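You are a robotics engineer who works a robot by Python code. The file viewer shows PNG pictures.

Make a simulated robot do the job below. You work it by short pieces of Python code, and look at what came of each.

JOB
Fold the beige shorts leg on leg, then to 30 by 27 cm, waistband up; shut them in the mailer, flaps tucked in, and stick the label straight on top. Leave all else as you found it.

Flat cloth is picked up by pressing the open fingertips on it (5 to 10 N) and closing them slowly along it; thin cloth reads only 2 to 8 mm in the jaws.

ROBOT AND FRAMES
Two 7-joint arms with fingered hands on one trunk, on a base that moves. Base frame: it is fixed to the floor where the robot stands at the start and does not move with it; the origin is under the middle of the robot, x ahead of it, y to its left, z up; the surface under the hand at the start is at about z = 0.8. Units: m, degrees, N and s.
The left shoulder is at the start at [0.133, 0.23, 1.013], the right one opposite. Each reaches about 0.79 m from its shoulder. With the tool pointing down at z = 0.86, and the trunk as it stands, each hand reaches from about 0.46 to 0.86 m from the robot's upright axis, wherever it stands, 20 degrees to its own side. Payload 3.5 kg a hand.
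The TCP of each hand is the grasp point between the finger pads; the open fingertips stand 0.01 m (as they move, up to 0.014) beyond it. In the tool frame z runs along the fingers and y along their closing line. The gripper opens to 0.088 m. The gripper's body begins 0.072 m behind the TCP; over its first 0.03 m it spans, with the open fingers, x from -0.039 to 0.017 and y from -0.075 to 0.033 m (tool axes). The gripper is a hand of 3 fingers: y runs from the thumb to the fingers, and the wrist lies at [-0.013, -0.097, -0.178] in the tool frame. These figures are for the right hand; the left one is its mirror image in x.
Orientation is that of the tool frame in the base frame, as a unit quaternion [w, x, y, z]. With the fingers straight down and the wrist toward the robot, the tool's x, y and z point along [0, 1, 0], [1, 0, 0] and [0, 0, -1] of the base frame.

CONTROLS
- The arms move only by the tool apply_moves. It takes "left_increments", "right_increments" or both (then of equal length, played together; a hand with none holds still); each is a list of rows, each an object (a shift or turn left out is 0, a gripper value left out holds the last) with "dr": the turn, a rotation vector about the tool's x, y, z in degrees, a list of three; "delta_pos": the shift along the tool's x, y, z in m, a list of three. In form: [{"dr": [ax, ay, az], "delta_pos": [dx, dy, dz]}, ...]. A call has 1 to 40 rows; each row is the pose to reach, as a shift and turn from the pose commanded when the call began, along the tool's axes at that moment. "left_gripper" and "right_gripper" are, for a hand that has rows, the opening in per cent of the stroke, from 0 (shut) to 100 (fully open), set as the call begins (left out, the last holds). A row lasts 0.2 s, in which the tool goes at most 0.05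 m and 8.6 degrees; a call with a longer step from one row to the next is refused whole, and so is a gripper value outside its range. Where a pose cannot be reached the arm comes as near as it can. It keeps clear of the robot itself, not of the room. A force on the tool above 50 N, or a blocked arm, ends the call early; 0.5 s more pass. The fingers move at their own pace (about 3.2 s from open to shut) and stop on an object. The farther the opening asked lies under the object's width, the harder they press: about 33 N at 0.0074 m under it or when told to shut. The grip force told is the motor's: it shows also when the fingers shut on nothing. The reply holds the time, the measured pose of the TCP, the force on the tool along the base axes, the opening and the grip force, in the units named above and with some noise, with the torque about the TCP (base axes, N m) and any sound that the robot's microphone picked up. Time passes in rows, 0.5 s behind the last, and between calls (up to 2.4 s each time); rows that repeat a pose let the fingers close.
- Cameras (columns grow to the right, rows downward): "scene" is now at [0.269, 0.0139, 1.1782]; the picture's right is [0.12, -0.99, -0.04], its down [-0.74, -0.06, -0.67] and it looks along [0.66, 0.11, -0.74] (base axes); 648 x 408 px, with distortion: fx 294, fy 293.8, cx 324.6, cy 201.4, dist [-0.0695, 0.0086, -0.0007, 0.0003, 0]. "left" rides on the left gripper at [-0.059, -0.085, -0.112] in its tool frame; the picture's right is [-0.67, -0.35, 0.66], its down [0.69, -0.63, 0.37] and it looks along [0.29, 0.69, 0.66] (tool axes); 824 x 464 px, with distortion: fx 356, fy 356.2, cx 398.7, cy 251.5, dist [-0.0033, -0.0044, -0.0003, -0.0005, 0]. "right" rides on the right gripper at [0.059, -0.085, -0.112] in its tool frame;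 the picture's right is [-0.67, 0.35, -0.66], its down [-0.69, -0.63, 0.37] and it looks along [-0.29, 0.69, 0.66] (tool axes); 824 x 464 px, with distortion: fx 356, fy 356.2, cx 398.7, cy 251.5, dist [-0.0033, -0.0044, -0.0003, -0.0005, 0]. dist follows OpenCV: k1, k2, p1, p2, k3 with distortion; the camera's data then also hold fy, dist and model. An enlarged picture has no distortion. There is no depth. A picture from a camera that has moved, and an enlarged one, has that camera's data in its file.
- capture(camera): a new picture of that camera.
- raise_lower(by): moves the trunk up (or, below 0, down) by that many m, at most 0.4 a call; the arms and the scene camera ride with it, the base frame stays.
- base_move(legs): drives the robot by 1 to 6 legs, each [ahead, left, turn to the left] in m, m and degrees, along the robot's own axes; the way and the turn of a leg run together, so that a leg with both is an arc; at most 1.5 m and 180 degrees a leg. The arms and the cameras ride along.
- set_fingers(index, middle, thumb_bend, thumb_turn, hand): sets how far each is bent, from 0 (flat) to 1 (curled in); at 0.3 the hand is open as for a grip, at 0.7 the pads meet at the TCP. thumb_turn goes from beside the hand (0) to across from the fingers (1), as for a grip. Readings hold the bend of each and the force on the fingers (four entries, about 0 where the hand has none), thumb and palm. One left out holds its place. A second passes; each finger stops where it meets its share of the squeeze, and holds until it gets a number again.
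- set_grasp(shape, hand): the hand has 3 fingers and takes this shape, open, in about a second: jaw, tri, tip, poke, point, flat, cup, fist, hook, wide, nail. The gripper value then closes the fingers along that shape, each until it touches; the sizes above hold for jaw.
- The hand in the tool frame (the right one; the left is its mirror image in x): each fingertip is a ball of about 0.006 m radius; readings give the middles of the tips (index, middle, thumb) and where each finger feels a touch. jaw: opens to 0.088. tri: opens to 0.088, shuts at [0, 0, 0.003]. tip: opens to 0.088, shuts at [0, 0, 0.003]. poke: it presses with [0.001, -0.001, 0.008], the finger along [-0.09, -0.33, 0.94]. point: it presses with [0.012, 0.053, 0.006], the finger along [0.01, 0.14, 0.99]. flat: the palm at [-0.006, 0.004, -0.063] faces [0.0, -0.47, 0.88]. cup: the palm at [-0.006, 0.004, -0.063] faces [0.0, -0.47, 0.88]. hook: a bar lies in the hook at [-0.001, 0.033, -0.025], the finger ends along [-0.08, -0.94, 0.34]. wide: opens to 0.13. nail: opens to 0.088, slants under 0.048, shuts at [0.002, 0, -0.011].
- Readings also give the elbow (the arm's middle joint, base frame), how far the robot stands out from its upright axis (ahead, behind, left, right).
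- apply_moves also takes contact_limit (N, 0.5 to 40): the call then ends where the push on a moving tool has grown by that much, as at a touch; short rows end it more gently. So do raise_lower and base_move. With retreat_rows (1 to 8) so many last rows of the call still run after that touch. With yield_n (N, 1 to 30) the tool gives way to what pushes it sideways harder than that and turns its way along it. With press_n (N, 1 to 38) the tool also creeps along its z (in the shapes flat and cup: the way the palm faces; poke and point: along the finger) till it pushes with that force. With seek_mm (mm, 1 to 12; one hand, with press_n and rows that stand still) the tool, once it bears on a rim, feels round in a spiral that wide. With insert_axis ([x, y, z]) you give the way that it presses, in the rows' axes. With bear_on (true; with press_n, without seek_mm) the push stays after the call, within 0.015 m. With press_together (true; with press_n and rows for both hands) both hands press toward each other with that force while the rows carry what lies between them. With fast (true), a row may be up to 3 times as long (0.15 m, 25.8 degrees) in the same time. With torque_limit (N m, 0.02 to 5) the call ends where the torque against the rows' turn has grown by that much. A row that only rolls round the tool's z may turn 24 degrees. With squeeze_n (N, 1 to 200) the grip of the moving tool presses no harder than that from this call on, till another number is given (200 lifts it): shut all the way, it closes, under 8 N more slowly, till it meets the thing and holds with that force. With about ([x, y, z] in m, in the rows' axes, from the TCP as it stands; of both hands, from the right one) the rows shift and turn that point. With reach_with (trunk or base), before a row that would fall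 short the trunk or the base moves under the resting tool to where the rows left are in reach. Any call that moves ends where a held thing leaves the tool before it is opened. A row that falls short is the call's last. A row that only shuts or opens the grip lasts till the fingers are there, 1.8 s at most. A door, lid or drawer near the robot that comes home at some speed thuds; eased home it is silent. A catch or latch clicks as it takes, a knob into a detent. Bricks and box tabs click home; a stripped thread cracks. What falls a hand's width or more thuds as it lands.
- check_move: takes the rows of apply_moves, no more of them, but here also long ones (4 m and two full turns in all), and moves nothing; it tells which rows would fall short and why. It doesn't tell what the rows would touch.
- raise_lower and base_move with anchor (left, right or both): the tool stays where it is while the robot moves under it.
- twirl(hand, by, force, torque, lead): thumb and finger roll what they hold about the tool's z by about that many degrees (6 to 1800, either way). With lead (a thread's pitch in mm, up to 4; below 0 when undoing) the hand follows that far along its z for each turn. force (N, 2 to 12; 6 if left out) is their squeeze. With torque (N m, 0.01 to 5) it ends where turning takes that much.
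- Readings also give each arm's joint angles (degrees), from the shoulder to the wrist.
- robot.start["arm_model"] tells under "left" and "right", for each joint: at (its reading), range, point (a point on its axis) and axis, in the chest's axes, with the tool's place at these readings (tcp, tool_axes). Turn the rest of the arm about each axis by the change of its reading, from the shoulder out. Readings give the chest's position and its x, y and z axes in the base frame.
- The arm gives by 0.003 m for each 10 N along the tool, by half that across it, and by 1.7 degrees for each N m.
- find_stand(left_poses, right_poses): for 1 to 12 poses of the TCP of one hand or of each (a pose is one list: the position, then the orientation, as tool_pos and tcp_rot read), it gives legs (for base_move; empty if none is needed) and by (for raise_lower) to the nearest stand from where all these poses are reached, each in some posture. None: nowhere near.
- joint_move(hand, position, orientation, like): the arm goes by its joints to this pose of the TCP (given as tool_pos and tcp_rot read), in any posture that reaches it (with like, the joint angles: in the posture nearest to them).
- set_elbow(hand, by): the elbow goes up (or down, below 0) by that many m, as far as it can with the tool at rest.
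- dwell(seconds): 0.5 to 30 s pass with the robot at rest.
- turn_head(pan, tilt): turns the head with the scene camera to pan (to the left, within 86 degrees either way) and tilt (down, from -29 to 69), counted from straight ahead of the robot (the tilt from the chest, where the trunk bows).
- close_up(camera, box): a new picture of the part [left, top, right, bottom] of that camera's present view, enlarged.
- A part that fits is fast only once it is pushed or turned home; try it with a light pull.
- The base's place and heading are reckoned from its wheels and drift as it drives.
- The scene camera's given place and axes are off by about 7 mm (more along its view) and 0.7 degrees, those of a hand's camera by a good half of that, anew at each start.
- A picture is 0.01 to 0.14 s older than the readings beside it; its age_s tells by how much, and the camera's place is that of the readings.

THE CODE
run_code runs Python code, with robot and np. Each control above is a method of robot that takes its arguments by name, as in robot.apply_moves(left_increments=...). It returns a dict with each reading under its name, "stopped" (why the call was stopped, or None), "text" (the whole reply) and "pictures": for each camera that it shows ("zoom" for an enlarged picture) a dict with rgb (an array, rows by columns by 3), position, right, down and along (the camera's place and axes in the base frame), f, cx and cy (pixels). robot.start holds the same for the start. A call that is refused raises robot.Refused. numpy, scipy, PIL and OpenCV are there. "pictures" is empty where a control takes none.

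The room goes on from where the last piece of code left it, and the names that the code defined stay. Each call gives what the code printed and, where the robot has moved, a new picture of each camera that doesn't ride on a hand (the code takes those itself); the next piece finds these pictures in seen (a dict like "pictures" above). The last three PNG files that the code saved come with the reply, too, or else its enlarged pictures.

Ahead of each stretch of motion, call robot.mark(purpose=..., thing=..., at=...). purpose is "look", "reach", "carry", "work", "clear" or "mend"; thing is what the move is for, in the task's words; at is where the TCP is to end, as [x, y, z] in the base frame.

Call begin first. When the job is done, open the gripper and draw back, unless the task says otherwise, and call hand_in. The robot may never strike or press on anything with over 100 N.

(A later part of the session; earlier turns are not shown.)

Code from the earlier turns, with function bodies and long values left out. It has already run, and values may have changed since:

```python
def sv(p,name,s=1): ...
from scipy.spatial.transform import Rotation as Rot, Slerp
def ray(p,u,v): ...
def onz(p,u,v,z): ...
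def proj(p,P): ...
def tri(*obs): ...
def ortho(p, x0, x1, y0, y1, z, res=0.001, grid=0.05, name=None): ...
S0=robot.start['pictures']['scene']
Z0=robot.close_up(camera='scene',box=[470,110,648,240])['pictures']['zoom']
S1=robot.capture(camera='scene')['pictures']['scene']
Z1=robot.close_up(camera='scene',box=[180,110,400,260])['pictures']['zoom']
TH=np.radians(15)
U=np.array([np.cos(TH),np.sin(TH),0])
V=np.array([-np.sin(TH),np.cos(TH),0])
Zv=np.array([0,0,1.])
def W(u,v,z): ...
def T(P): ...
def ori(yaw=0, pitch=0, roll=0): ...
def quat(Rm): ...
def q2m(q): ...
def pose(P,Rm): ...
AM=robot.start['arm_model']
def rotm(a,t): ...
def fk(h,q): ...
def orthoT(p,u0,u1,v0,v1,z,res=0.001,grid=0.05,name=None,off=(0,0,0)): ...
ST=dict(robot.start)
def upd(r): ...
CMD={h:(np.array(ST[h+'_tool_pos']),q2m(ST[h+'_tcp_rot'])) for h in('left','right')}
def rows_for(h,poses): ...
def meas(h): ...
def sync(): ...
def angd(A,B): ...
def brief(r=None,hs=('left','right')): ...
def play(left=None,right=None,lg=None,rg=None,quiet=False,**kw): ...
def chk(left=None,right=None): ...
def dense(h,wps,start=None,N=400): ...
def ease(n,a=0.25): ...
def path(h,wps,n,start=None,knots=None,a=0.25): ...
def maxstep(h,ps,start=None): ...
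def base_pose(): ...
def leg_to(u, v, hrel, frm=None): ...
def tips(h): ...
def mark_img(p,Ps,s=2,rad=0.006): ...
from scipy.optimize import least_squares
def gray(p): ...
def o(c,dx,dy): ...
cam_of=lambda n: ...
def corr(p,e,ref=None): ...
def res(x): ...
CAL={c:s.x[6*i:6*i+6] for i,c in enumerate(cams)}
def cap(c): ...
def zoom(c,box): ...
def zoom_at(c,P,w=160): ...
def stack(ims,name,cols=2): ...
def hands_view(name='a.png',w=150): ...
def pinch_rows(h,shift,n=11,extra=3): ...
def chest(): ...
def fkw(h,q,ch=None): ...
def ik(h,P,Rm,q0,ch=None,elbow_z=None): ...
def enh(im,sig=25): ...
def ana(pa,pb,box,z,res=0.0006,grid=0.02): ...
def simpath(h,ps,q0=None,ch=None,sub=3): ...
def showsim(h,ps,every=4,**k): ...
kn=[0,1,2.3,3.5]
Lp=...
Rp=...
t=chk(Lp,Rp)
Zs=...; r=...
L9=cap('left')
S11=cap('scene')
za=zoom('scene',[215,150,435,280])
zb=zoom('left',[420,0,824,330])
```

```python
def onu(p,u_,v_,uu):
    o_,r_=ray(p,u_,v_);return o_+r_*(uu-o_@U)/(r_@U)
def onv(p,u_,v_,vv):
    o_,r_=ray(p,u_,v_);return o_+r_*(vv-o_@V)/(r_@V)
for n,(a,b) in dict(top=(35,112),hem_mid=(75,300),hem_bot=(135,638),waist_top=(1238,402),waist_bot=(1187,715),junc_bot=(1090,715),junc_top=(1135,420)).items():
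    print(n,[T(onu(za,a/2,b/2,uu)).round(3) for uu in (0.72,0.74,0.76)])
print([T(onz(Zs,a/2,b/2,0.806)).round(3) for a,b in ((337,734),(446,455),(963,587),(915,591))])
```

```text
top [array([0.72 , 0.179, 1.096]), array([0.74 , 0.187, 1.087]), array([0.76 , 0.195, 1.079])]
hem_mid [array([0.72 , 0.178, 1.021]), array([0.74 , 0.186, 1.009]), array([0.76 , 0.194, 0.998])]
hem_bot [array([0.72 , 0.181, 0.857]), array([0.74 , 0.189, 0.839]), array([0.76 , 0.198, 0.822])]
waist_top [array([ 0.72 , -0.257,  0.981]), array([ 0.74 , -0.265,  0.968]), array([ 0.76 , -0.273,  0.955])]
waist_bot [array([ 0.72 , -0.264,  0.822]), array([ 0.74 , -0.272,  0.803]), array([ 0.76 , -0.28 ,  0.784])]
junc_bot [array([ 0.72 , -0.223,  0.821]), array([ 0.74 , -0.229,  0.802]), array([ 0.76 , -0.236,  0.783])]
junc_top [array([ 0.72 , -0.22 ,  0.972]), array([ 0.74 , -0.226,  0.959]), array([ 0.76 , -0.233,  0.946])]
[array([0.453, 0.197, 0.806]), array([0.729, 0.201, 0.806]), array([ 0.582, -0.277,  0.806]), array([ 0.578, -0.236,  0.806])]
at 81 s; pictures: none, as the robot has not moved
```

```python
kn=[0,0.6,1.9,3.1,3.9]
Lp=path('left',[(W(0.725,0.160,1.066),ori(-37,27)),(W(0.615,0.161,0.99),ori(-40,30)),(W(0.515,0.161,0.895),ori(-42,33)),(W(0.468,0.161,0.828),ori(-43,33))],20,knots=kn)
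Rp=path('right',[(W(0.74,-0.221,0.968),ori(16,22)),(W(0.672,-0.221,0.935),ori(19,22)),(W(0.612,-0.221,0.873),ori(22,21)),(W(0.592,-0.221,0.83),ori(25,19))],20,knots=kn)
print([round(float(np.linalg.norm(a[0]-b[0])),3) for a,b in zip(Lp,Rp)],maxstep('left',Lp))
t=chk(Lp,Rp);showsim('left',Lp,5);showsim('right',Rp,5)
if 'every' in t:
    r=play(Lp,Rp);print(T(ST['left_elbow']),T(ST['right_elbow']))
    stack([cap('left'),cap('right')],'a.png');Zs=zoom('scene',[150,200,480,408]);sv(Zs,'s.png',2)
    orthoT(Zs,0.40,0.86,-0.34,0.28,0.808,res=0.0006,grid=0.02,name='b.png');
```

```text
[0.393, 0.394, 0.394, 0.394, 0.393, 0.392, 0.391, 0.39, 0.39, 0.39, 0.39, 0.391, 0.392, 0.394, 0.395, 0.397, 0.399, 0.4, 0.401, 0.402] (np.float64(0.0294), np.float64(0.81))
every row is in reach
l 4 [ 90.  57. -62.  61. 123. -42. -15.] elbow [0.319 0.352 1.137] wrist [0.592 0.272 1.175] err 0.000
l 9 [ 77.  76. -68.  97. 105. -18.  -5.] elbow [0.244 0.432 1.127] wrist [0.486 0.282 1.092] err 0.000
l 14 [ 43.  78. -49. 115.  55.  -9.  25.] elbow [0.17  0.466 1.056] wrist [0.385 0.29  0.984] err 0.000
l 19 [ 27.  73. -42. 116.  45.  -6.  22.] elbow [0.135 0.466 1.01 ] wrist [0.346 0.292 0.924] err 0.000
r 4 [  84.   52.  -65.   70. -135.   42. -155.] elbow [ 0.342 -0.424  1.097] wrist [ 0.589 -0.277  1.095] err 0.000
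r 9 [  75.   60.  -63.   91. -148.   44. -143.] elbow [ 0.309 -0.472  1.08 ] wrist [ 0.526 -0.284  1.062] err 0.000
r 14 [  63.   63.  -62.  102. -160.   43. -135.] elbow [ 0.278 -0.498  1.048] wrist [ 0.472 -0.291  1.   ] err 0.000
r 19 [  60.   63.  -63.  102. -161.   39. -135.] elbow [ 0.27  -0.499  1.032] wrist [ 0.462 -0.296  0.967] err 0.000
left T [0.4688 0.1615 0.828 ] F [-0.9  0.5  2.3] open 0.0 grip 33.4 ff [0.1, 0.1, 0.0, 0.0, 0.0, 0.0] q [27.2, 73.1, -41.7, 116.8, 45.1, -6.8, 22.4]
right T [ 0.5927 -0.2194  0.8296] F [0.4 1.6 0.8] open 0.0 grip 33.0 ff [0.0, 0.0, 0.0, 0.1, 0.0, 0.1] q [59.8, 63.0, -63.0, 102.4, -162.4, 39.2, -133.6]
t 86.2 base [-0.0031, -0.0526, 16.2] chest [0.0234, -0.043, 1.1109] [-0.19, 0.265]
[0.1338 0.4683 1.0109] [ 0.2689 -0.4996  1.033 ]
at 86 s; pictures: scene, a.png, s.png, b.png
```

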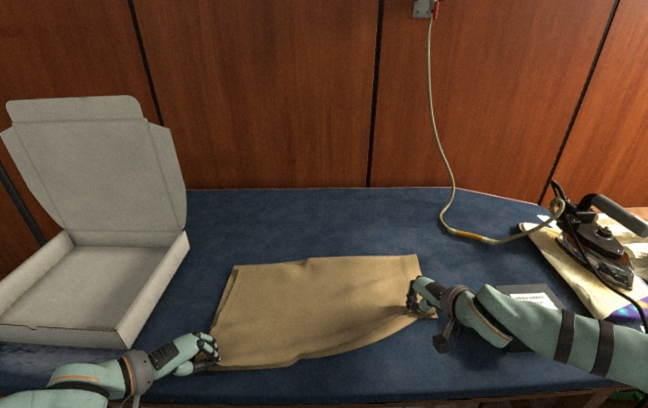

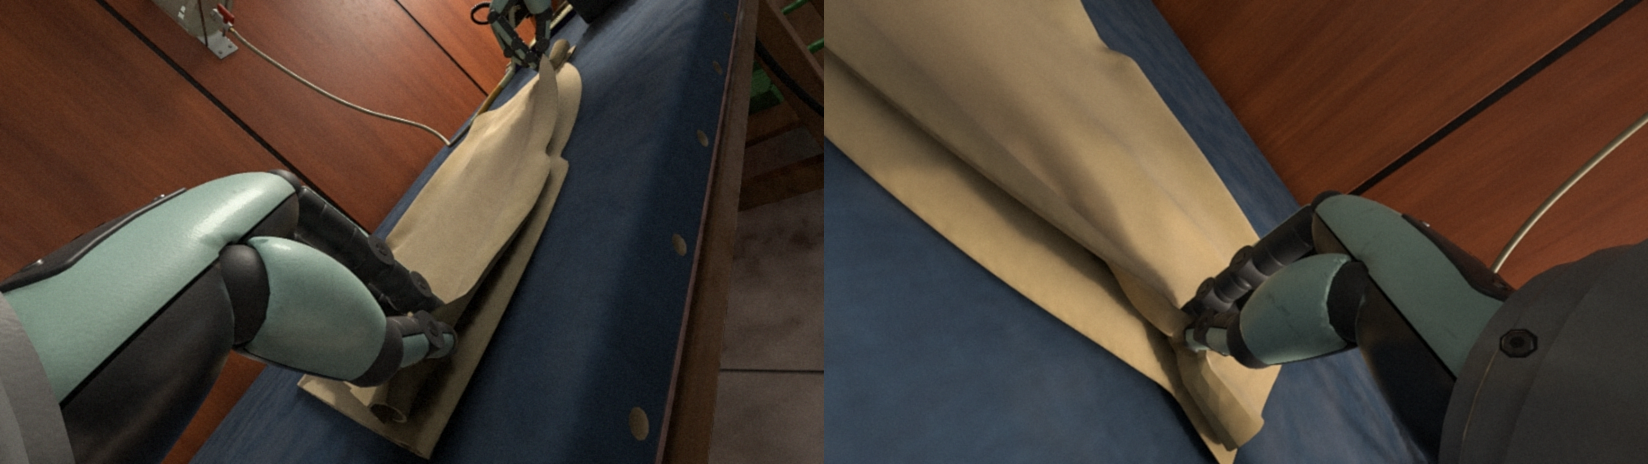

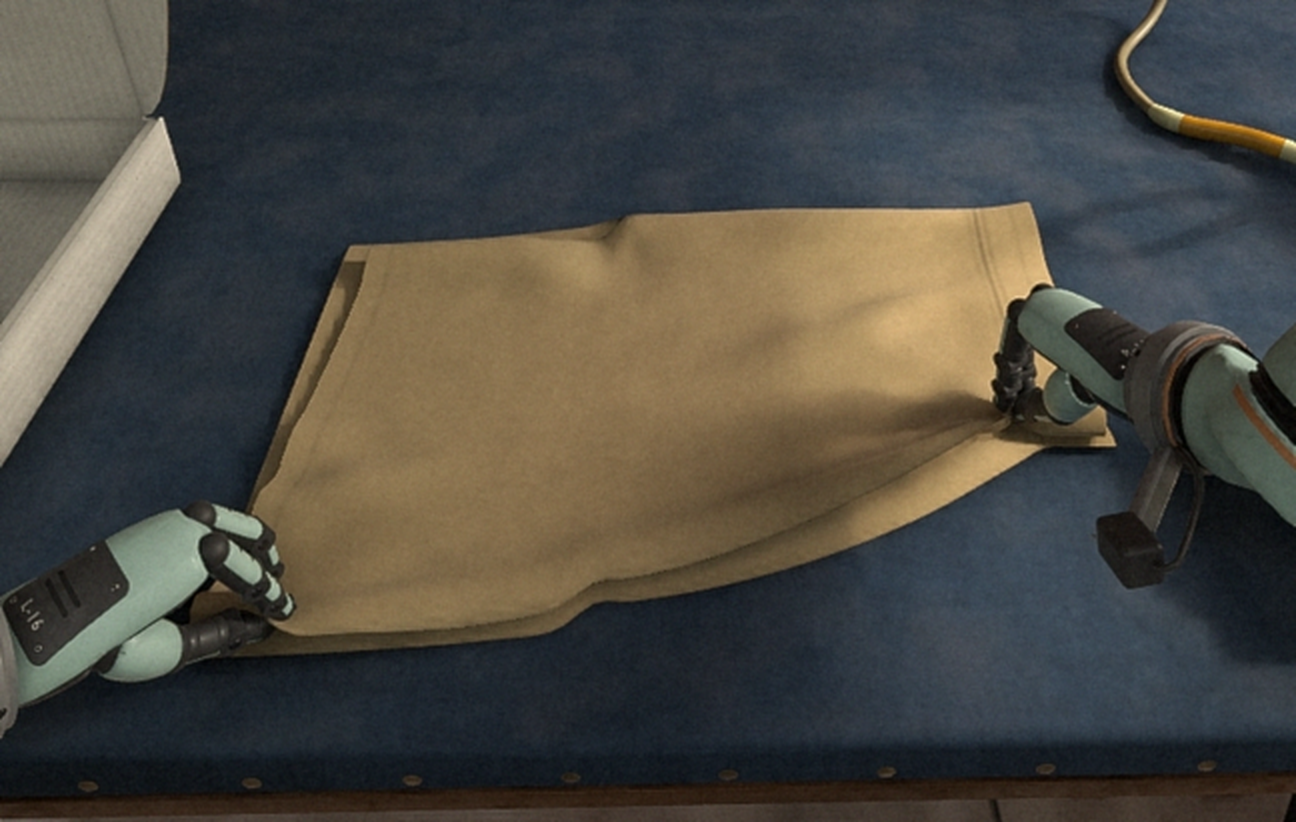

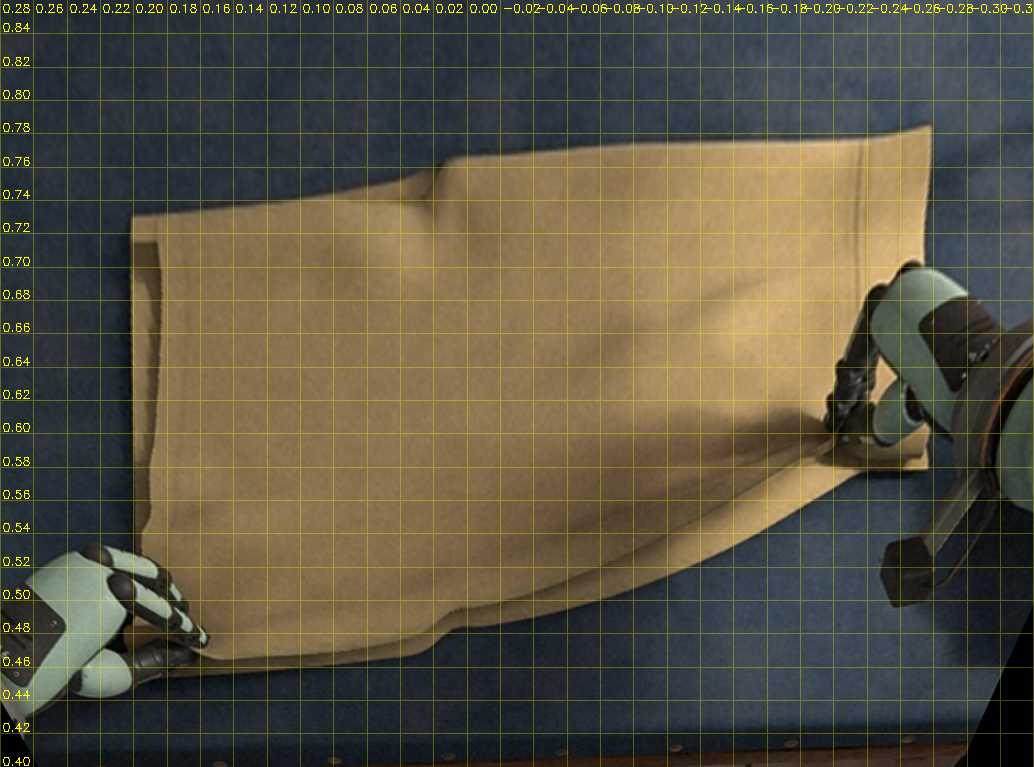

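```python
robot.mark(purpose='clear',thing='beige shorts',at=[float(x) for x in W(0.45,0.15,0.92)])
Lp=path('left',[(W(0.464,0.165,0.834),ori(-43,33))],4,a=0.05);Lp+=path('left',[(W(0.445,0.178,0.85),ori(-40,28)),(W(0.44,0.16,0.92),ori(-25,8))],9,start=Lp[-1])
Rp=path('right',[(W(0.589,-0.221,0.833),ori(25,19))],4,a=0.05);Rp+=path('right',[(W(0.578,-0.225,0.86),ori(22,15)),(W(0.57,-0.24,0.95),ori(10,8))],9,start=Rp[-1])
t=chk(Lp,Rp)
if 'every' in t:
    r=play(Lp,Rp,lg=47,rg=35);print(T(ST['left_elbow']),T(ST['right_elbow']))
    L10=cap('left');R10=cap('right');S12=cap('scene');stack([L10,R10],'a.png');Zs=zoom('scene',[150,200,480,408]);sv(Zs,'s.png',2)
    orthoT(Zs,0.40,0.86,-0.34,0.28,0.808,res=0.0006,grid=0.02,name='b.png');
    Zb=zoom('scene',[0,200,230,370]);Zl=zoom('scene',[0,80,230,260])
```

```text
every row is in reach
left T [0.4402 0.1608 0.9195] F [-0.2  2.2  0.4] open 0.0412 grip 0.0 ff [0.0, 0.0, 0.0, 0.1, 0.0, 0.0] q [45.9, 77.8, -35.2, 135.0, 72.1, -70.2, 64.8]
right T [ 0.5706 -0.2389  0.9492] F [ 0.   0.9 -0.1] open 0.0313 grip 0.1 ff [0.0, 0.0, 0.0, 0.0, 0.1, 0.0] q [79.5, 71.6, -64.7, 112.2, -147.1, 71.3, -138.8]
t 89.2 base [-0.0031, -0.0526, 16.2] chest [0.0236, -0.0433, 1.1109] [-0.19, 0.265]
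[0.1786 0.4656 1.067 ] [ 0.279  -0.5044  1.125 ]
at 89 s; pictures: scene, a.png, s.png, b.png
```

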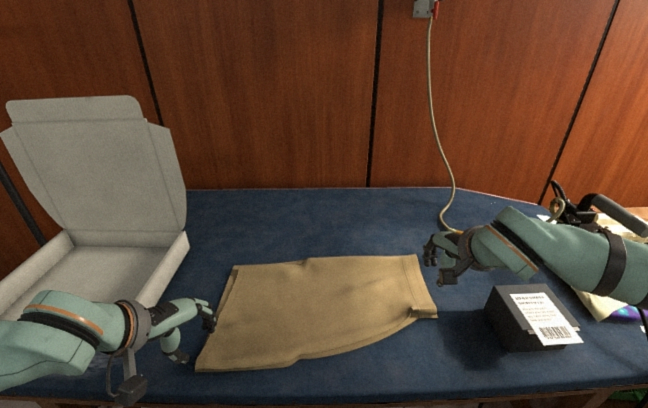

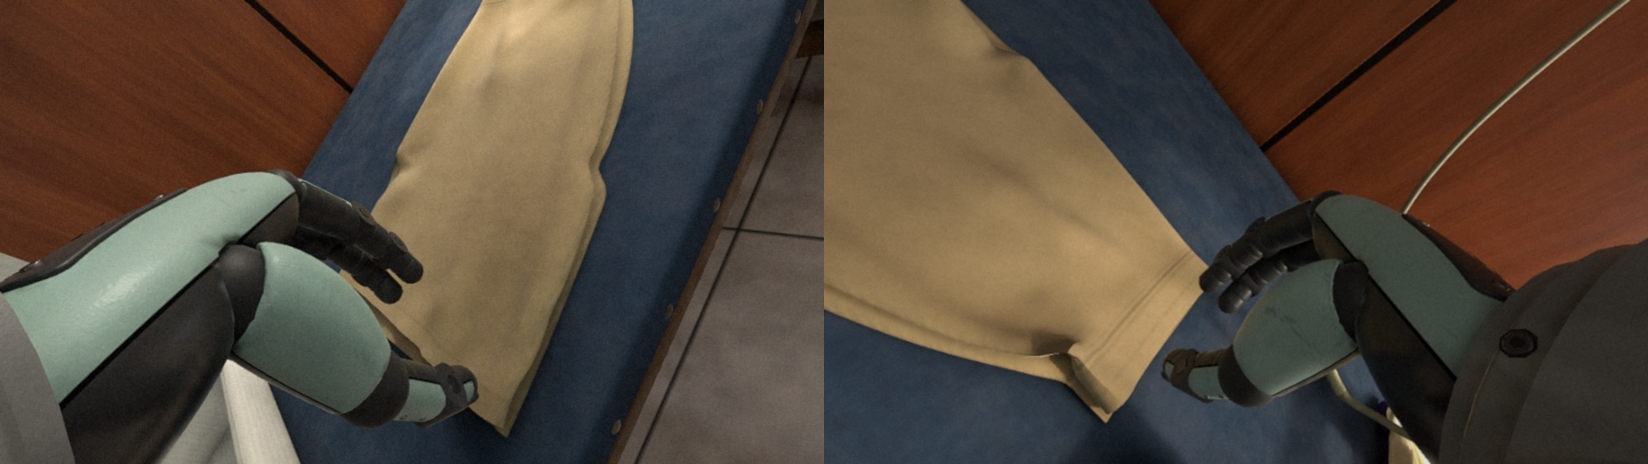

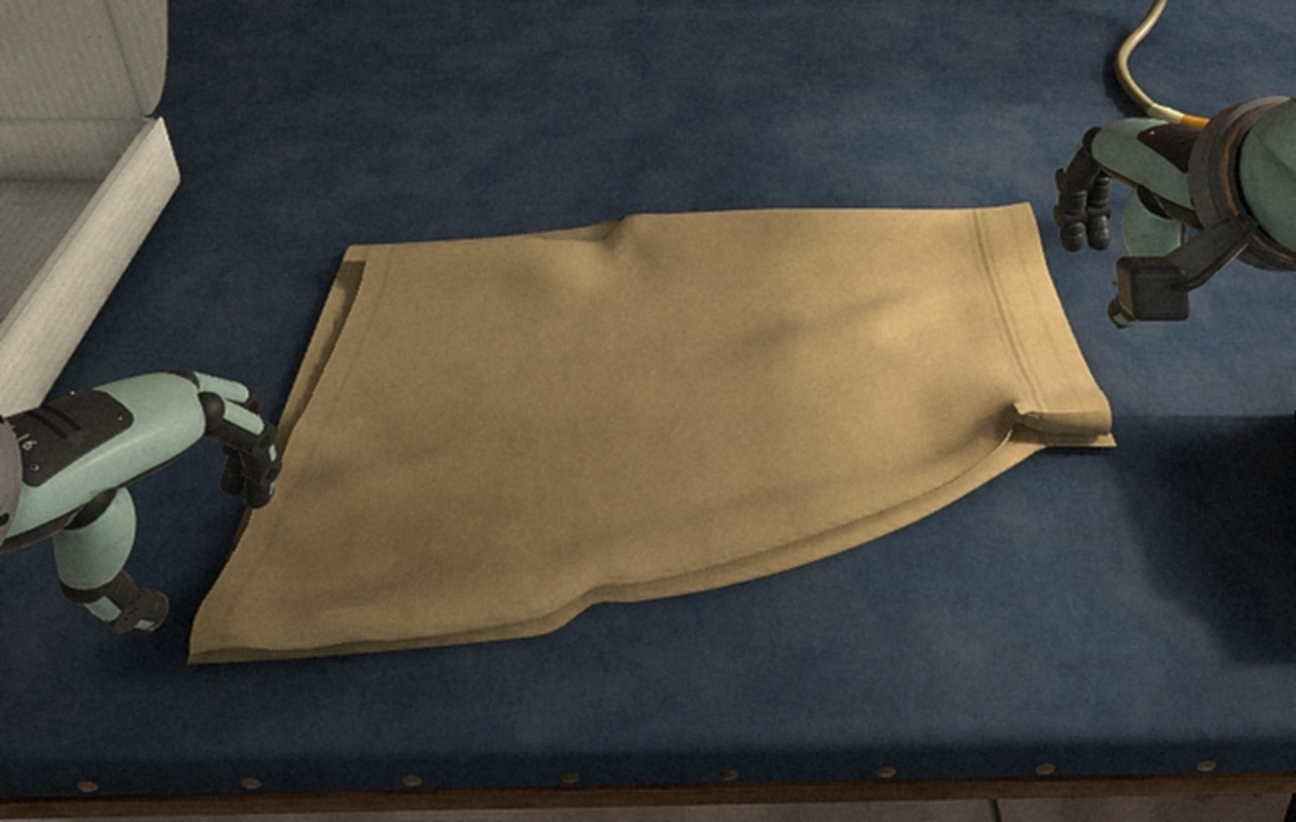

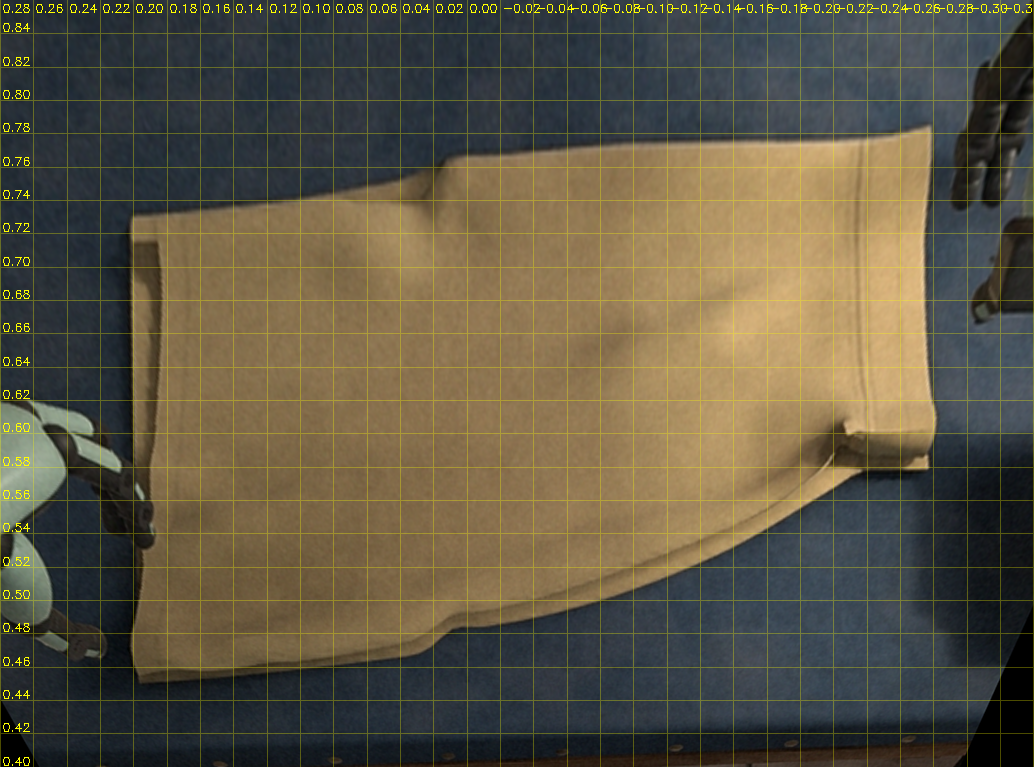

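```python
sv(Zb,'a.png',2);sv(Zl,'b.png',2)
Zw=zoom('scene',[470,270,600,360]);sv(Zw,'c.png',2)
```

```text
at 89 s; pictures: a.png, b.png, c.png
```

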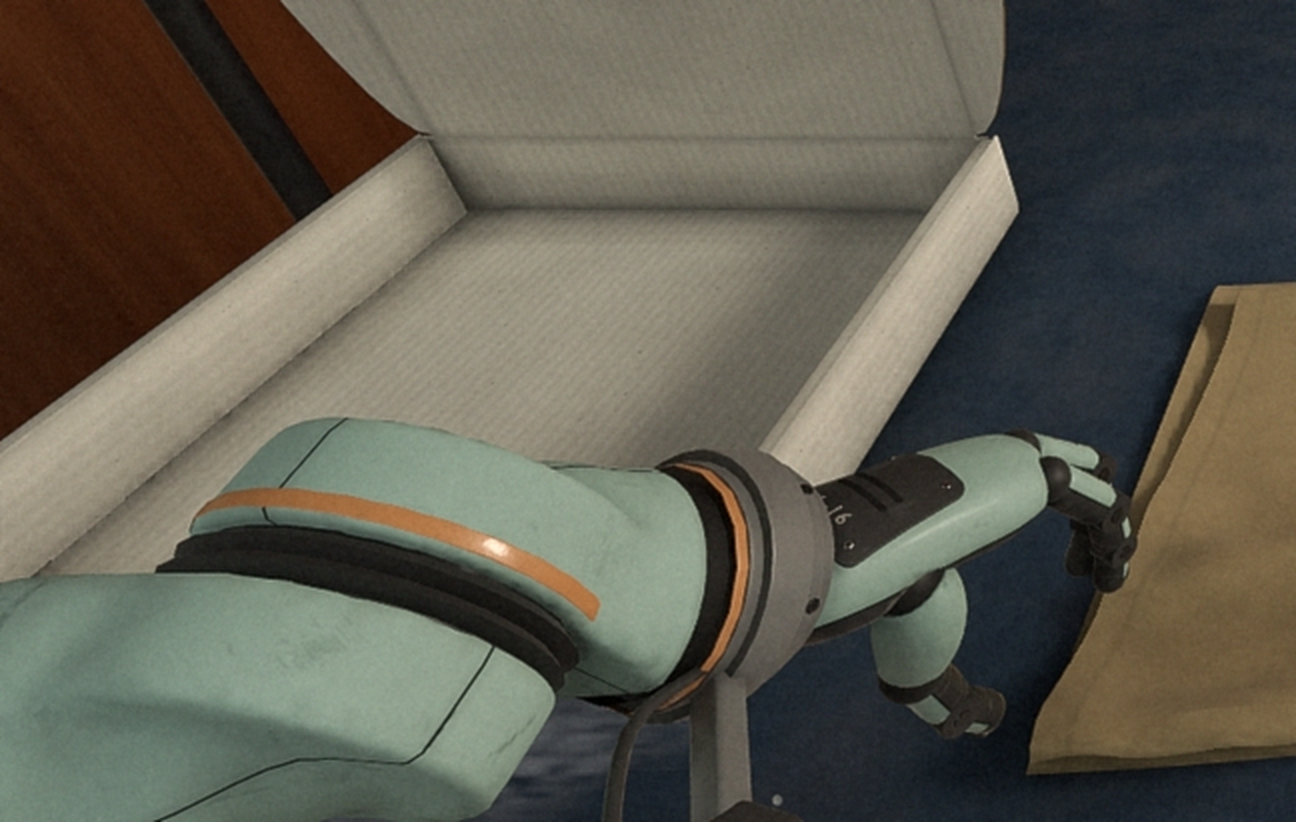

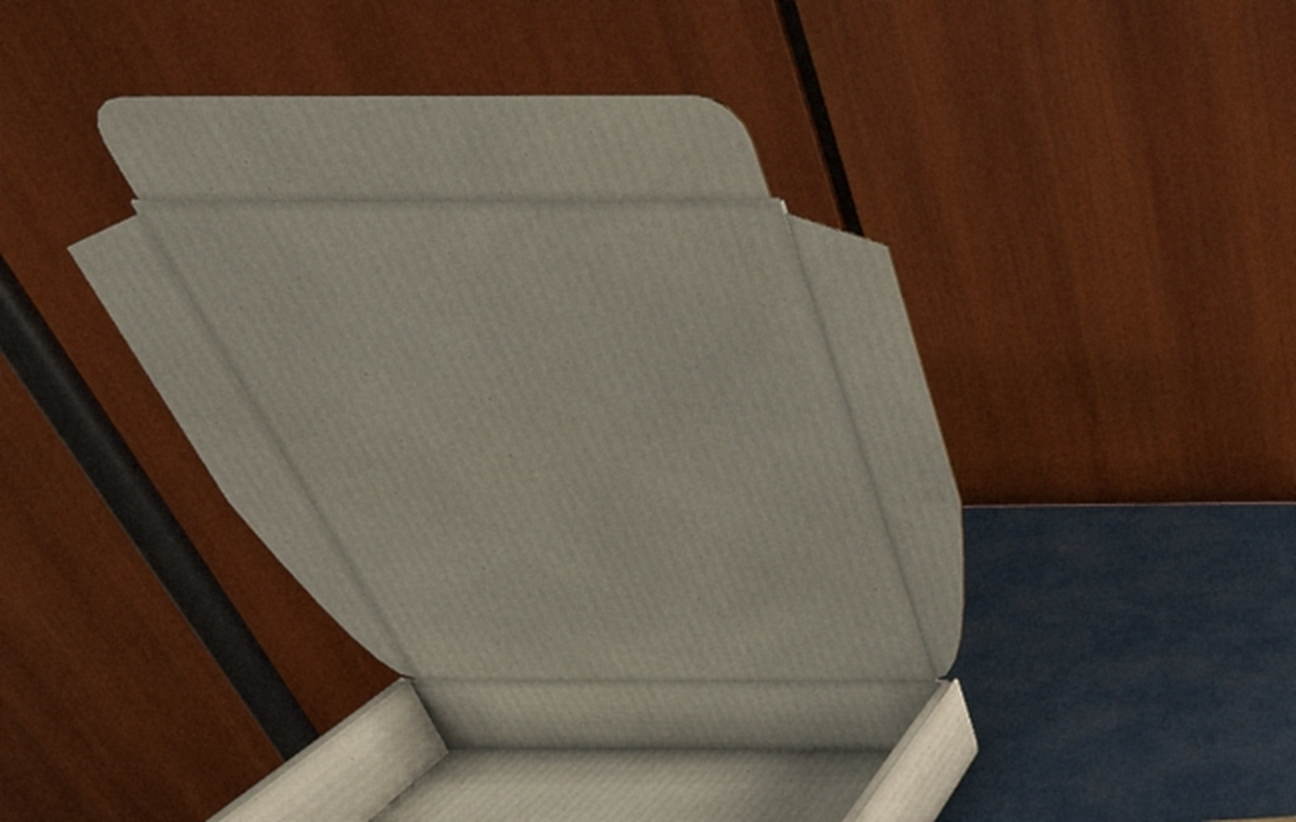

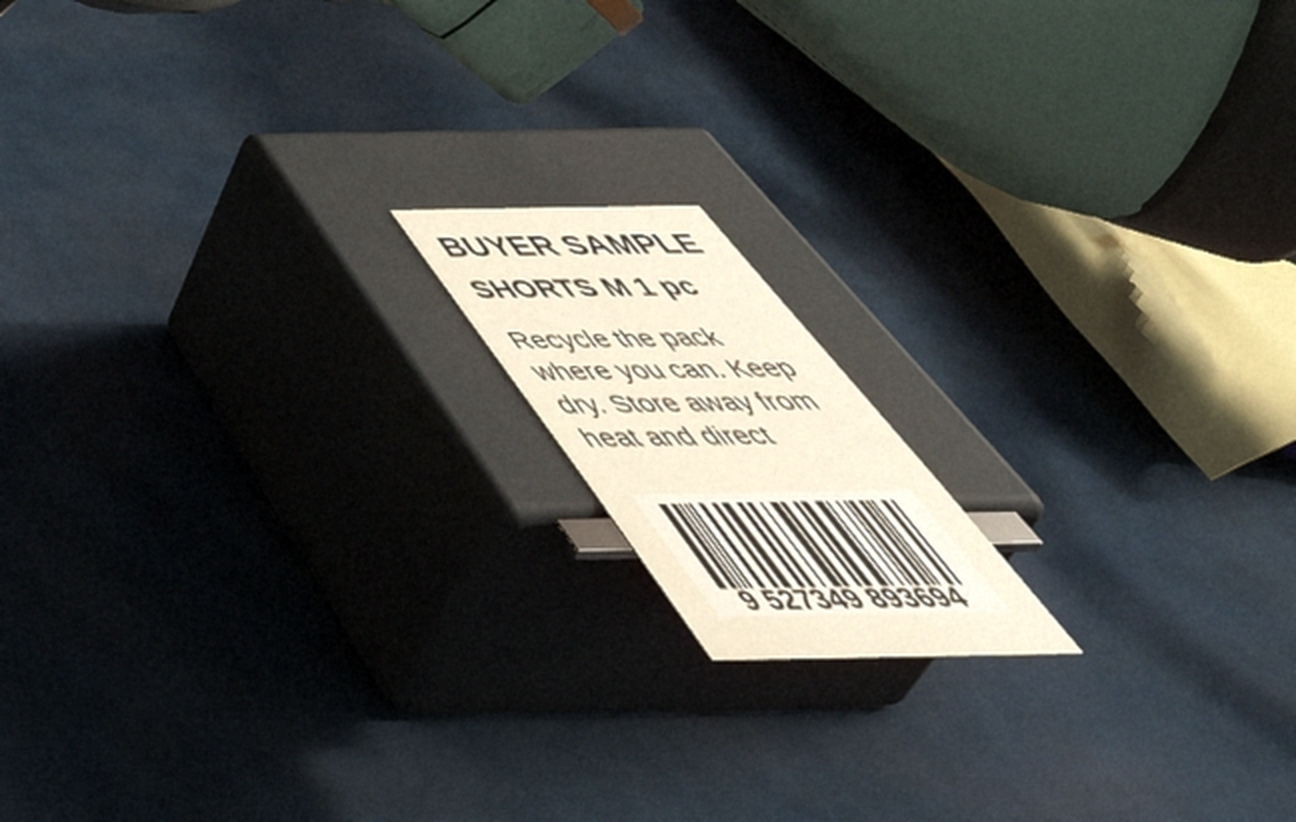

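```python
Z1c=corr(Z1,CAL['scene'],S1)
pts=dict(nr_b=(818,753),nl_b=(200,576),fr_b=(1165,259),nr_t=(768,630),nl_t=(133,482),fr_t=(1146,147),fl_t=(556,131),fl_inb=(597,222))
def boxpts(x):
    cu,cv,th,D,Wd,H=x;c,s=np.cos(th),np.sin(th)
    f=lambda a,b,z:W(cu+a*c-b*s,cv+a*s+b*c,z)
    return dict(nr_b=f(-D/2,-Wd/2,0.8),nl_b=f(-D/2,Wd/2,0.8),fr_b=f(D/2,-Wd/2,0.8),nr_t=f(-D/2,-Wd/2,0.8+H),nl_t=f(-D/2,Wd/2,0.8+H),fr_t=f(D/2,-Wd/2,0.8+H),fl_t=f(D/2,Wd/2,0.8+H),fl_inb=f(D/2-0.003,Wd/2-0.008,0.803))
s=least_squares(lambda x:np.concatenate([proj(Z1c,boxpts(x)[k])[0]-np.array(v)/2 for k,v in pts.items()]),[0.65,0.5,0,0.31,0.36,0.06]);print(s.x,s.fun.round(1))
BX0=s.x
print('now fr_b',T(onz(Zb,1018/2,210/2,0.8)),'fr_t',T(onz(Zb,997/2,136/2,0.86)),'fl_t',T(onz(Zb,419/2,134/2,0.86)),'fl_in',T(onz(Zb,467/2,210/2,0.803)),'nr_b',T(onz(S11,129,348,0.8)))
# lid: plane through the hinge
hr=onz(Zl,941/2,680/2,0.86);hl=onz(Zl,413/2,680/2,0.86);print('hinge',T(hr),T(hl),np.linalg.norm(hr-hl))
ax=(hl-hr)/np.linalg.norm(hl-hr);fw=np.cross(ax,Zv)
def onplane(p,u_,v_,P0,n):
    o_,r_=ray(p,u_,v_);return o_+r_*((P0-o_)@n)/(r_@n)
for a in (95,100,105,110,115):
    d=-fw*np.cos(np.radians(a))+Zv*np.sin(np.radians(a));n=np.cross(ax,d)
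    print(a,{k:(round(float((onplane(Zl,u_/2,v_/2,hr,n)-hr)@d),3),round(float((onplane(Zl,u_/2,v_/2,hr,n)-hr)@ax),3)) for k,(u_,v_) in dict(tr=(783,203),tl=(133,203),ftop=(400,96),rtip=(888,248),ltip=(68,248),rknee=(962,500),lknee=(228,497),fr=(770,198)).items()})
Z0c=corr(Z0,CAL['scene'],S0)
print('disp',T(onz(Zw,168/2,325/2,0.8)),T(onz(Zw,395/2,712/2,0.8)),T(onz(Zw,895/2,705/2,0.8)))
for z in (0.87,0.88,0.89): print(z,[T(onz(Zw,a/2,b/2,z)).round(3) for a,b in ((250,135),(520,520),(1040,505),(390,210),(700,205),(712,660),(1083,653))])
```

```text
[0.6559 0.5015 0.0308 0.3166 0.3629 0.0599] [ 0.4  0.1 -0.2 -0.2 -0.7  0.2  0.5  1.3 -0.1 -1.1 -0.8 -0.8 -0.1  0.4
  0.7 -0.5]
now fr_b [0.8051 0.3528 0.8   ] fr_t [0.8044 0.3511 0.86  ] fl_t [0.7996 0.7137 0.86  ] fl_in [0.7948 0.7061 0.803 ] nr_b [0.4957 0.3512 0.8   ]
hinge [0.8025 0.3607 0.86  ] [0.796  0.7035 0.86  ] 0.3428207287360746
95 {'tr': (0.301, 0.02), 'tl': (0.302, 0.372), 'ftop': (0.356, 0.205), 'rtip': (0.277, -0.031), 'ltip': (0.278, 0.42), 'rknee': (0.127, -0.04), 'lknee': (0.129, 0.402), 'fr': (0.304, 0.026)}
100 {'tr': (0.298, 0.036), 'tl': (0.298, 0.401), 'ftop': (0.354, 0.232), 'rtip': (0.273, -0.019), 'ltip': (0.274, 0.448), 'rknee': (0.123, -0.035), 'lknee': (0.125, 0.415), 'fr': (0.301, 0.042)}
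105 {'tr': (0.297, 0.051), 'tl': (0.297, 0.43), 'ftop': (0.356, 0.259), 'rtip': (0.271, -0.006), 'ltip': (0.272, 0.477), 'rknee': (0.12, -0.029), 'lknee': (0.122, 0.427), 'fr': (0.3, 0.058)}
110 {'tr': (0.298, 0.067), 'tl': (0.299, 0.459), 'ftop': (0.36, 0.287), 'rtip': (0.272, 0.007), 'ltip': (0.272, 0.505), 'rknee': (0.118, -0.024), 'lknee': (0.12, 0.439), 'fr': (0.301, 0.075)}
115 {'tr': (0.302, 0.083), 'tl': (0.302, 0.489), 'ftop': (0.367, 0.316), 'rtip': (0.274, 0.019), 'ltip': (0.275, 0.533), 'rknee': (0.117, -0.019), 'lknee': (0.119, 0.45), 'fr': (0.305, 0.091)}
disp [ 0.6074 -0.3916  0.8   ] [ 0.5001 -0.3951  0.8   ] [ 0.5041 -0.5121  0.8   ]
0.87 [array([ 0.61 , -0.394,  0.87 ]), array([ 0.501, -0.399,  0.87 ]), array([ 0.507, -0.515,  0.87 ]), array([ 0.586, -0.417,  0.87 ]), array([ 0.589, -0.495,  0.87 ]), array([ 0.47, -0.42,  0.87]), array([ 0.473, -0.498,  0.87 ])]
0.88 [array([ 0.601, -0.386,  0.88 ]), array([ 0.494, -0.392,  0.88 ]), array([ 0.5  , -0.505,  0.88 ]), array([ 0.578, -0.409,  0.88 ]), array([ 0.581, -0.485,  0.88 ]), array([ 0.464, -0.412,  0.88 ]), array([ 0.467, -0.488,  0.88 ])]
0.89 [array([ 0.591, -0.379,  0.89 ]), array([ 0.487, -0.384,  0.89 ]), array([ 0.493, -0.495,  0.89 ]), array([ 0.569, -0.401,  0.89 ]), array([ 0.572, -0.475,  0.89 ]), array([ 0.457, -0.404,  0.89 ]), array([ 0.46 , -0.478,  0.89 ])]
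at 89 s; pictures: none, as the robot has not moved
```

```python
def chest_at(u,v,hrel,fwd=0.028,z=1.111,pitch=11):
    Rz=Rot.from_euler('z',TH+np.radians(hrel)).as_matrix()
    return W(u,v,z)+Rz@np.array([fwd,0,0]),Rz@Rot.from_euler('y',np.radians(pitch)).as_matrix()
def ik2(h,P,Rm,q0,ch=None):
    lo,hi=np.array(AM[h]['range']).T
    def f(q):
        p,R_,pts,_=fkw(h,q,ch)
        return np.concatenate([(p-P)*100,Rot.from_matrix(R_@Rm.T).as_rotvec()*20,(q-q0)*0.001])
    s=least_squares(f,np.clip(q0,lo+2.1,hi-2.1),bounds=(lo+2,hi-2),max_nfev=200)
    p,R_,pts,_=fkw(h,s.x,ch)
    return s.x,np.linalg.norm(p-P),angd(R_,Rm),pts
def lean(Rm,a):  # wrist toward the robot by a degrees
    return Rot.from_rotvec(-V*np.radians(a)).as_matrix()@Rm
print(lean(ori(),20)[:,2]@U)
chA=chest_at(0.08,-0.10,10);chB=chest_at(0.15,0.55,0)
gl=(W(0.523,-0.068,0.812),ori(12,2));gr=(W(0.755,-0.072,0.812),ori(40,-5))
for h,g,q0 in (('left',gl,[60,70,-45,120,90,-90,100]),('right',gr,[80,50,-65,70,60,-50,10])):
    q,e,a,pts=ik2(h,*g,np.array(q0,float),chA);print(h,q.round(0),round(e,4),round(a,1),T(pts[3]))
    sg=1 if h=='left' else -1
    mid=np.array([0.635,-0.07]);wps=[]
    y0,y1=(12,-70) if h=='left' else (40,-45)
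    for k,(ang,z) in enumerate(((0,0.95),(10,1.09),(35,1.15),(65,1.16),(90,1.16))):
        an=np.radians(ang);d=np.array([-np.cos(an),np.sin(an)])*0.097*sg
        c=mid+np.array([-0.12,-0.0])*ang/90
        wps.append((W(*(c+d),z),ori(y0+(y1-y0)*ang/90,0)))
    ps=path(h,wps,25,start=g);o_=showsim(h,ps,5,q0=q,ch=chA)
    v1=0.533+0.097*sg
    ps=path(h,[(W(0.525,v1,1.08),ori(y1,0)),(W(0.65,v1,0.97),lean(ori(y1,0),10)),(W(0.775,v1,0.85),lean(ori(y1,0),20))],20,start=(W(0.55,v1,1.16),ori(y1,0)))
    print('--');o_=showsim(h,ps,4,q0=o_[-1][0],ch=chB)
```

```text
0.3420201433256687
left [  69.   19.  -70.  108.   66. -126.  136.] 0.0 0.0 [0.3768 0.2061 0.9627]
l 4 [  78.   20.  -62.  109.   85. -138.  142.] elbow [0.401 0.2   1.01 ] wrist [ 0.436 -0.078  1.074] err 0.000
l 9 [ 100.   29.  -50.  110.  118. -145.  140.] elbow [0.418 0.215 1.147] wrist [ 0.43  -0.05   1.256] err 0.000
l 14 [  94.   33.  -26.  111.  130. -148.  107.] elbow [0.409 0.248 1.128] wrist [0.426 0.045 1.331] err 0.000
l 19 [  87.   28.  -10.  104.  143. -154.   78.] elbow [0.409 0.24  1.088] wrist [0.464 0.109 1.338] err 0.000
l 24 [  87.   26.   -8.   98.  151. -158.   66.] elbow [0.412 0.231 1.085] wrist [0.494 0.122 1.338] err 0.000
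--
l 3 [  75.   33.   -8.  124.  149. -149.   80.] elbow [0.513 0.876 1.041] wrist [0.507 0.725 1.286] err 0.000
l 7 [  60.   22.   -6.  126.  137. -159.   70.] elbow [0.479 0.845 0.947] wrist [0.529 0.725 1.204] err 0.000
l 11 [  54.   -4.   11.  110.  102. -164.   30.] elbow [0.438 0.728 0.898] wrist [0.607 0.725 1.13 ] err 0.000
l 15 [  52.   -9.   18.   93.   62. -122.  -23.] elbow [0.426 0.71  0.892] wrist [0.666 0.725 1.05 ] err 0.000
l 19 [  52.   -6.   17.   83.   55. -105.  -36.] elbow [0.432 0.725 0.893] wrist [0.694 0.725 1.01 ] err 0.000
right [ 78.  32. -62.  58.  84. -62.  29.] 0.0 0.0 [ 0.4951 -0.3312  1.0313]
r 4 [ 83.  40. -61.  73.  87. -70.  40.] elbow [ 0.5   -0.364  1.07 ] wrist [ 0.678 -0.138  1.08 ] err 0.000
r 9 [100.  49. -59.  79. 102. -90.  59.] elbow [ 0.498 -0.378  1.172] wrist [ 0.643 -0.146  1.259] err 0.000
r 14 [ 117.   59.  -71.   95.  116. -112.  106.] elbow [ 0.464 -0.408  1.253] wrist [ 0.557 -0.148  1.331] err 0.000
r 19 [ 140.   61.  -93.  109.  141. -127.  154.] elbow [ 0.413 -0.406  1.33 ] wrist [ 0.473 -0.125  1.338] err 0.000
r 24 [ 153.   58. -104.  113.  155. -128.  172.] elbow [ 0.378 -0.387  1.369] wrist [ 0.438 -0.107  1.338] err 0.000
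--
r 3 [ 151.   56. -101.  126.  147. -116.  172.] elbow [0.403 0.224 1.365] wrist [0.451 0.496 1.286] err 0.000
r 7 [ 150.   47. -117.  129.  124.  -94.  172.] elbow [0.422 0.266 1.365] wrist [0.473 0.496 1.199] err 0.000
r 11 [ 140.   37. -127.  115.  103.  -83.  172.] elbow [0.472 0.304 1.318] wrist [0.552 0.496 1.12 ] err 0.000
r 15 [ 135.   18. -145.   97.   94.  -60.  172.] elbow [0.493 0.388 1.272] wrist [0.616 0.496 1.036] err 0.001
r 19 [ 126.   16. -145.   86.   90.  -60.  172.] elbow [0.514 0.388 1.224] wrist [0.647 0.497 0.994] err 0.002
at 89 s; pictures: none, as the robot has not moved
```

```python
def trial(chA,chB,yr0,yr1,yl0,yl1,qL,qR,uc=0.52):
    gl=(W(0.523,-0.068,0.812),ori(yl0,2));gr=(W(0.755,-0.072,0.812),ori(yr0,-5))
    for h,g,q0 in (('left',gl,qL),('right',gr,qR)):
        q,e,a,pts=ik2(h,*g,np.array(q0,float),chA);print(h,q.round(0),round(e,4),round(a,1),T(pts[3]))
        sg=1 if h=='left' else -1
        mid=np.array([0.635,-0.07]);wps=[]
        y0,y1=(yl0,yl1) if h=='left' else (yr0,yr1)
        for k,(ang,z) in enumerate(((0,0.95),(5,1.09),(30,1.14),(55,1.15),(75,1.15))):
            an=np.radians(ang);d=np.array([-np.cos(an),np.sin(an)])*0.097*sg
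            wps.append((W(*(mid+d),z),ori(y0+(y1-y0)*ang/90,0)))
        o_=showsim(h,path(h,wps,20,start=g),10,q0=q,ch=chA)
        v1=0.533+0.097*sg
        ps=path(h,[(W(0.525,v1,1.08),ori(y1,0)),(W(0.65,v1,0.97),lean(ori(y1,0),10)),(W(0.775,v1,0.85),lean(ori(y1,0),20))],20,start=(W(0.62,v1,1.15),ori(y1,0)))
        print('--');o_=showsim(h,ps,5,q0=o_[-1][0],ch=chB)
k=dict(fwd=0.003,z=1.175,pitch=6)
trial(chest_at(0.13,-0.02,8,**k),chest_at(0.16,0.58,-7,**k),45,-32,12,-66,[70,50,-60,110,80,-100,120],[70,35,-55,60,70,-50,20])
```

```text
left [  65.    6.  -82.   93.   60. -119.  144.] 0.0 0.0 [0.4078 0.2084 1.0167]
l 9 [  93.   16.  -52.  106.  114. -149.  147.] elbow [0.46  0.225 1.184] wrist [ 0.443 -0.043  1.288] err 0.000
l 19 [  74.    1.   -4.   93.  112. -160.   65.] elbow [0.439 0.194 1.082] wrist [0.562 0.109 1.328] err 0.000
--
l 4 [  56.   29.   -9.  132.  136. -152.   82.] elbow [0.502 0.876 1.035] wrist [0.506 0.724 1.279] err 0.000
l 9 [  39.    3.    1.  125.  109. -164.   50.] elbow [0.419 0.782 0.932] wrist [0.551 0.724 1.181] err 0.000
l 14 [  37.   -7.   13.   99.   57. -113.  -20.] elbow [0.396 0.737 0.926] wrist [0.642 0.724 1.073] err 0.000
l 19 [ 39.  -3.  13.  80.  50. -87. -39.] elbow [0.413 0.757 0.932] wrist [0.688 0.724 1.008] err 0.000
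right [ 62.  35. -58.  63.  82. -57.  14.] 0.0 0.0 [ 0.4863 -0.3141  1.053 ]
r 9 [ 85.  56. -53.  90. 102. -86.  50.] elbow [ 0.495 -0.374  1.205] wrist [ 0.658 -0.152  1.286] err 0.000
r 19 [ 104.   70.  -73.  111.  114. -117.  128.] elbow [ 0.456 -0.407  1.293] wrist [ 0.564 -0.144  1.328] err 0.000
--
r 4 [ 117.   54.  -84.  130.  123. -119.  164.] elbow [0.417 0.196 1.335] wrist [0.445 0.477 1.279] err 0.000
r 9 [ 101.   47.  -88.  123.   96. -117.  165.] elbow [0.454 0.202 1.25 ] wrist [0.491 0.477 1.174] err 0.000
r 14 [ 86.  36. -91.  96.  63. -99. 150.] elbow [0.472 0.231 1.155] wrist [0.583 0.477 1.057] err 0.000
r 19 [ 81.  26. -94.  74.  48. -83. 144.] elbow [0.476 0.27  1.113] wrist [0.631 0.477 0.987] err 0.000
at 89 s; pictures: none, as the robot has not moved
```

```python
robot.mark(purpose='reach',thing='beige shorts at the second fold line',at=[float(x) for x in W(0.755,-0.072,0.812)])
r=upd(robot.raise_lower(by=0.05));sync()
lg=leg_to(0.125,-0.03,8);print(lg)
r=upd(robot.base_move(legs=[lg]));sync();brief(r);print(base_pose(),ST['stands out'],ST['chest axes'])
r=upd(robot.turn_head(pan=-10,tilt=48))
S13=cap('scene');sv(S13,'s.png',2)
orthoT(S13,0.38,0.86,-0.34,0.28,0.808,res=0.0006,grid=0.02,name='b.png');
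q0=np.array(ST['right_joint angles'])
q,e,a,pts=ik2('right',W(0.75,-0.085,0.95),ori(45,-5),np.array([66,42,-56,75,88,-66,25.]));print(q.round(0),e,a,T(pts[3]))
for s_ in np.linspace(0,1,9):
    p,R_,pts,_=fkw('right',q0+(q-q0)*s_);print(T(p).round(3),T(pts[5]).round(3),T(pts[3]).round(3))
```

```text
[0.1428403404477485, 0.008589130296294585, 6.800000000000001]
left T [0.5538 0.2348 0.9686] F [-0.4  0.7  0.7] open 0.0412 grip 0.0 ff [0.0, 0.1, 0.0, 0.1, 0.0, 0.0] q [47.5, 76.0, -40.9, 130.8, 71.5, -67.5, 62.7]
right T [ 0.7314 -0.1454  0.9976] F [-1.5  0.6  1.6] open 0.0313 grip 0.0 ff [0.1, 0.1, 0.0, 0.1, 0.1, 0.1] q [81.5, 69.2, -72.0, 107.3, -144.1, 66.0, -137.1]
t 92.2 base [0.125, 0.0017, 23.3] chest [0.1375, 0.0089, 1.1626] [-0.239, 0.215]
[ 0.1212 -0.0307  8.3   ] [0.64, 0.26, 0.57, 0.52] [[0.9114, 0.391, -0.1283], [-0.3943, 0.919, -0.0004], [0.1177, 0.051, 0.9917]]
[ 73.  47. -55.  78.  95. -75.  28.] 3.376397528300717e-07 0.00012389546712250816 [ 0.5017 -0.3565  1.1148]
[ 0.726 -0.147  1.001] [ 0.613 -0.195  1.163] [ 0.462 -0.438  1.19 ]
[ 0.69  -0.059  1.019] [ 0.626 -0.188  1.162] [ 0.47  -0.428  1.182]
[0.685 0.001 1.086] [ 0.638 -0.181  1.161] [ 0.476 -0.419  1.173]
[0.723 0.014 1.159] [ 0.65  -0.175  1.16 ] [ 0.482 -0.409  1.163]
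[ 0.79  -0.017  1.192] [ 0.661 -0.169  1.157] [ 0.488 -0.399  1.154]
[ 0.849 -0.066  1.162] [ 0.672 -0.164  1.153] [ 0.492 -0.388  1.144]
[ 0.866 -0.102  1.084] [ 0.682 -0.159  1.149] [ 0.496 -0.378  1.135]
[ 0.828 -0.107  1.   ] [ 0.692 -0.155  1.143] [ 0.499 -0.367  1.125]
[ 0.75  -0.085  0.95 ] [ 0.702 -0.151  1.136] [ 0.502 -0.357  1.115]
at 94 s; pictures: scene, s.png, b.png
```

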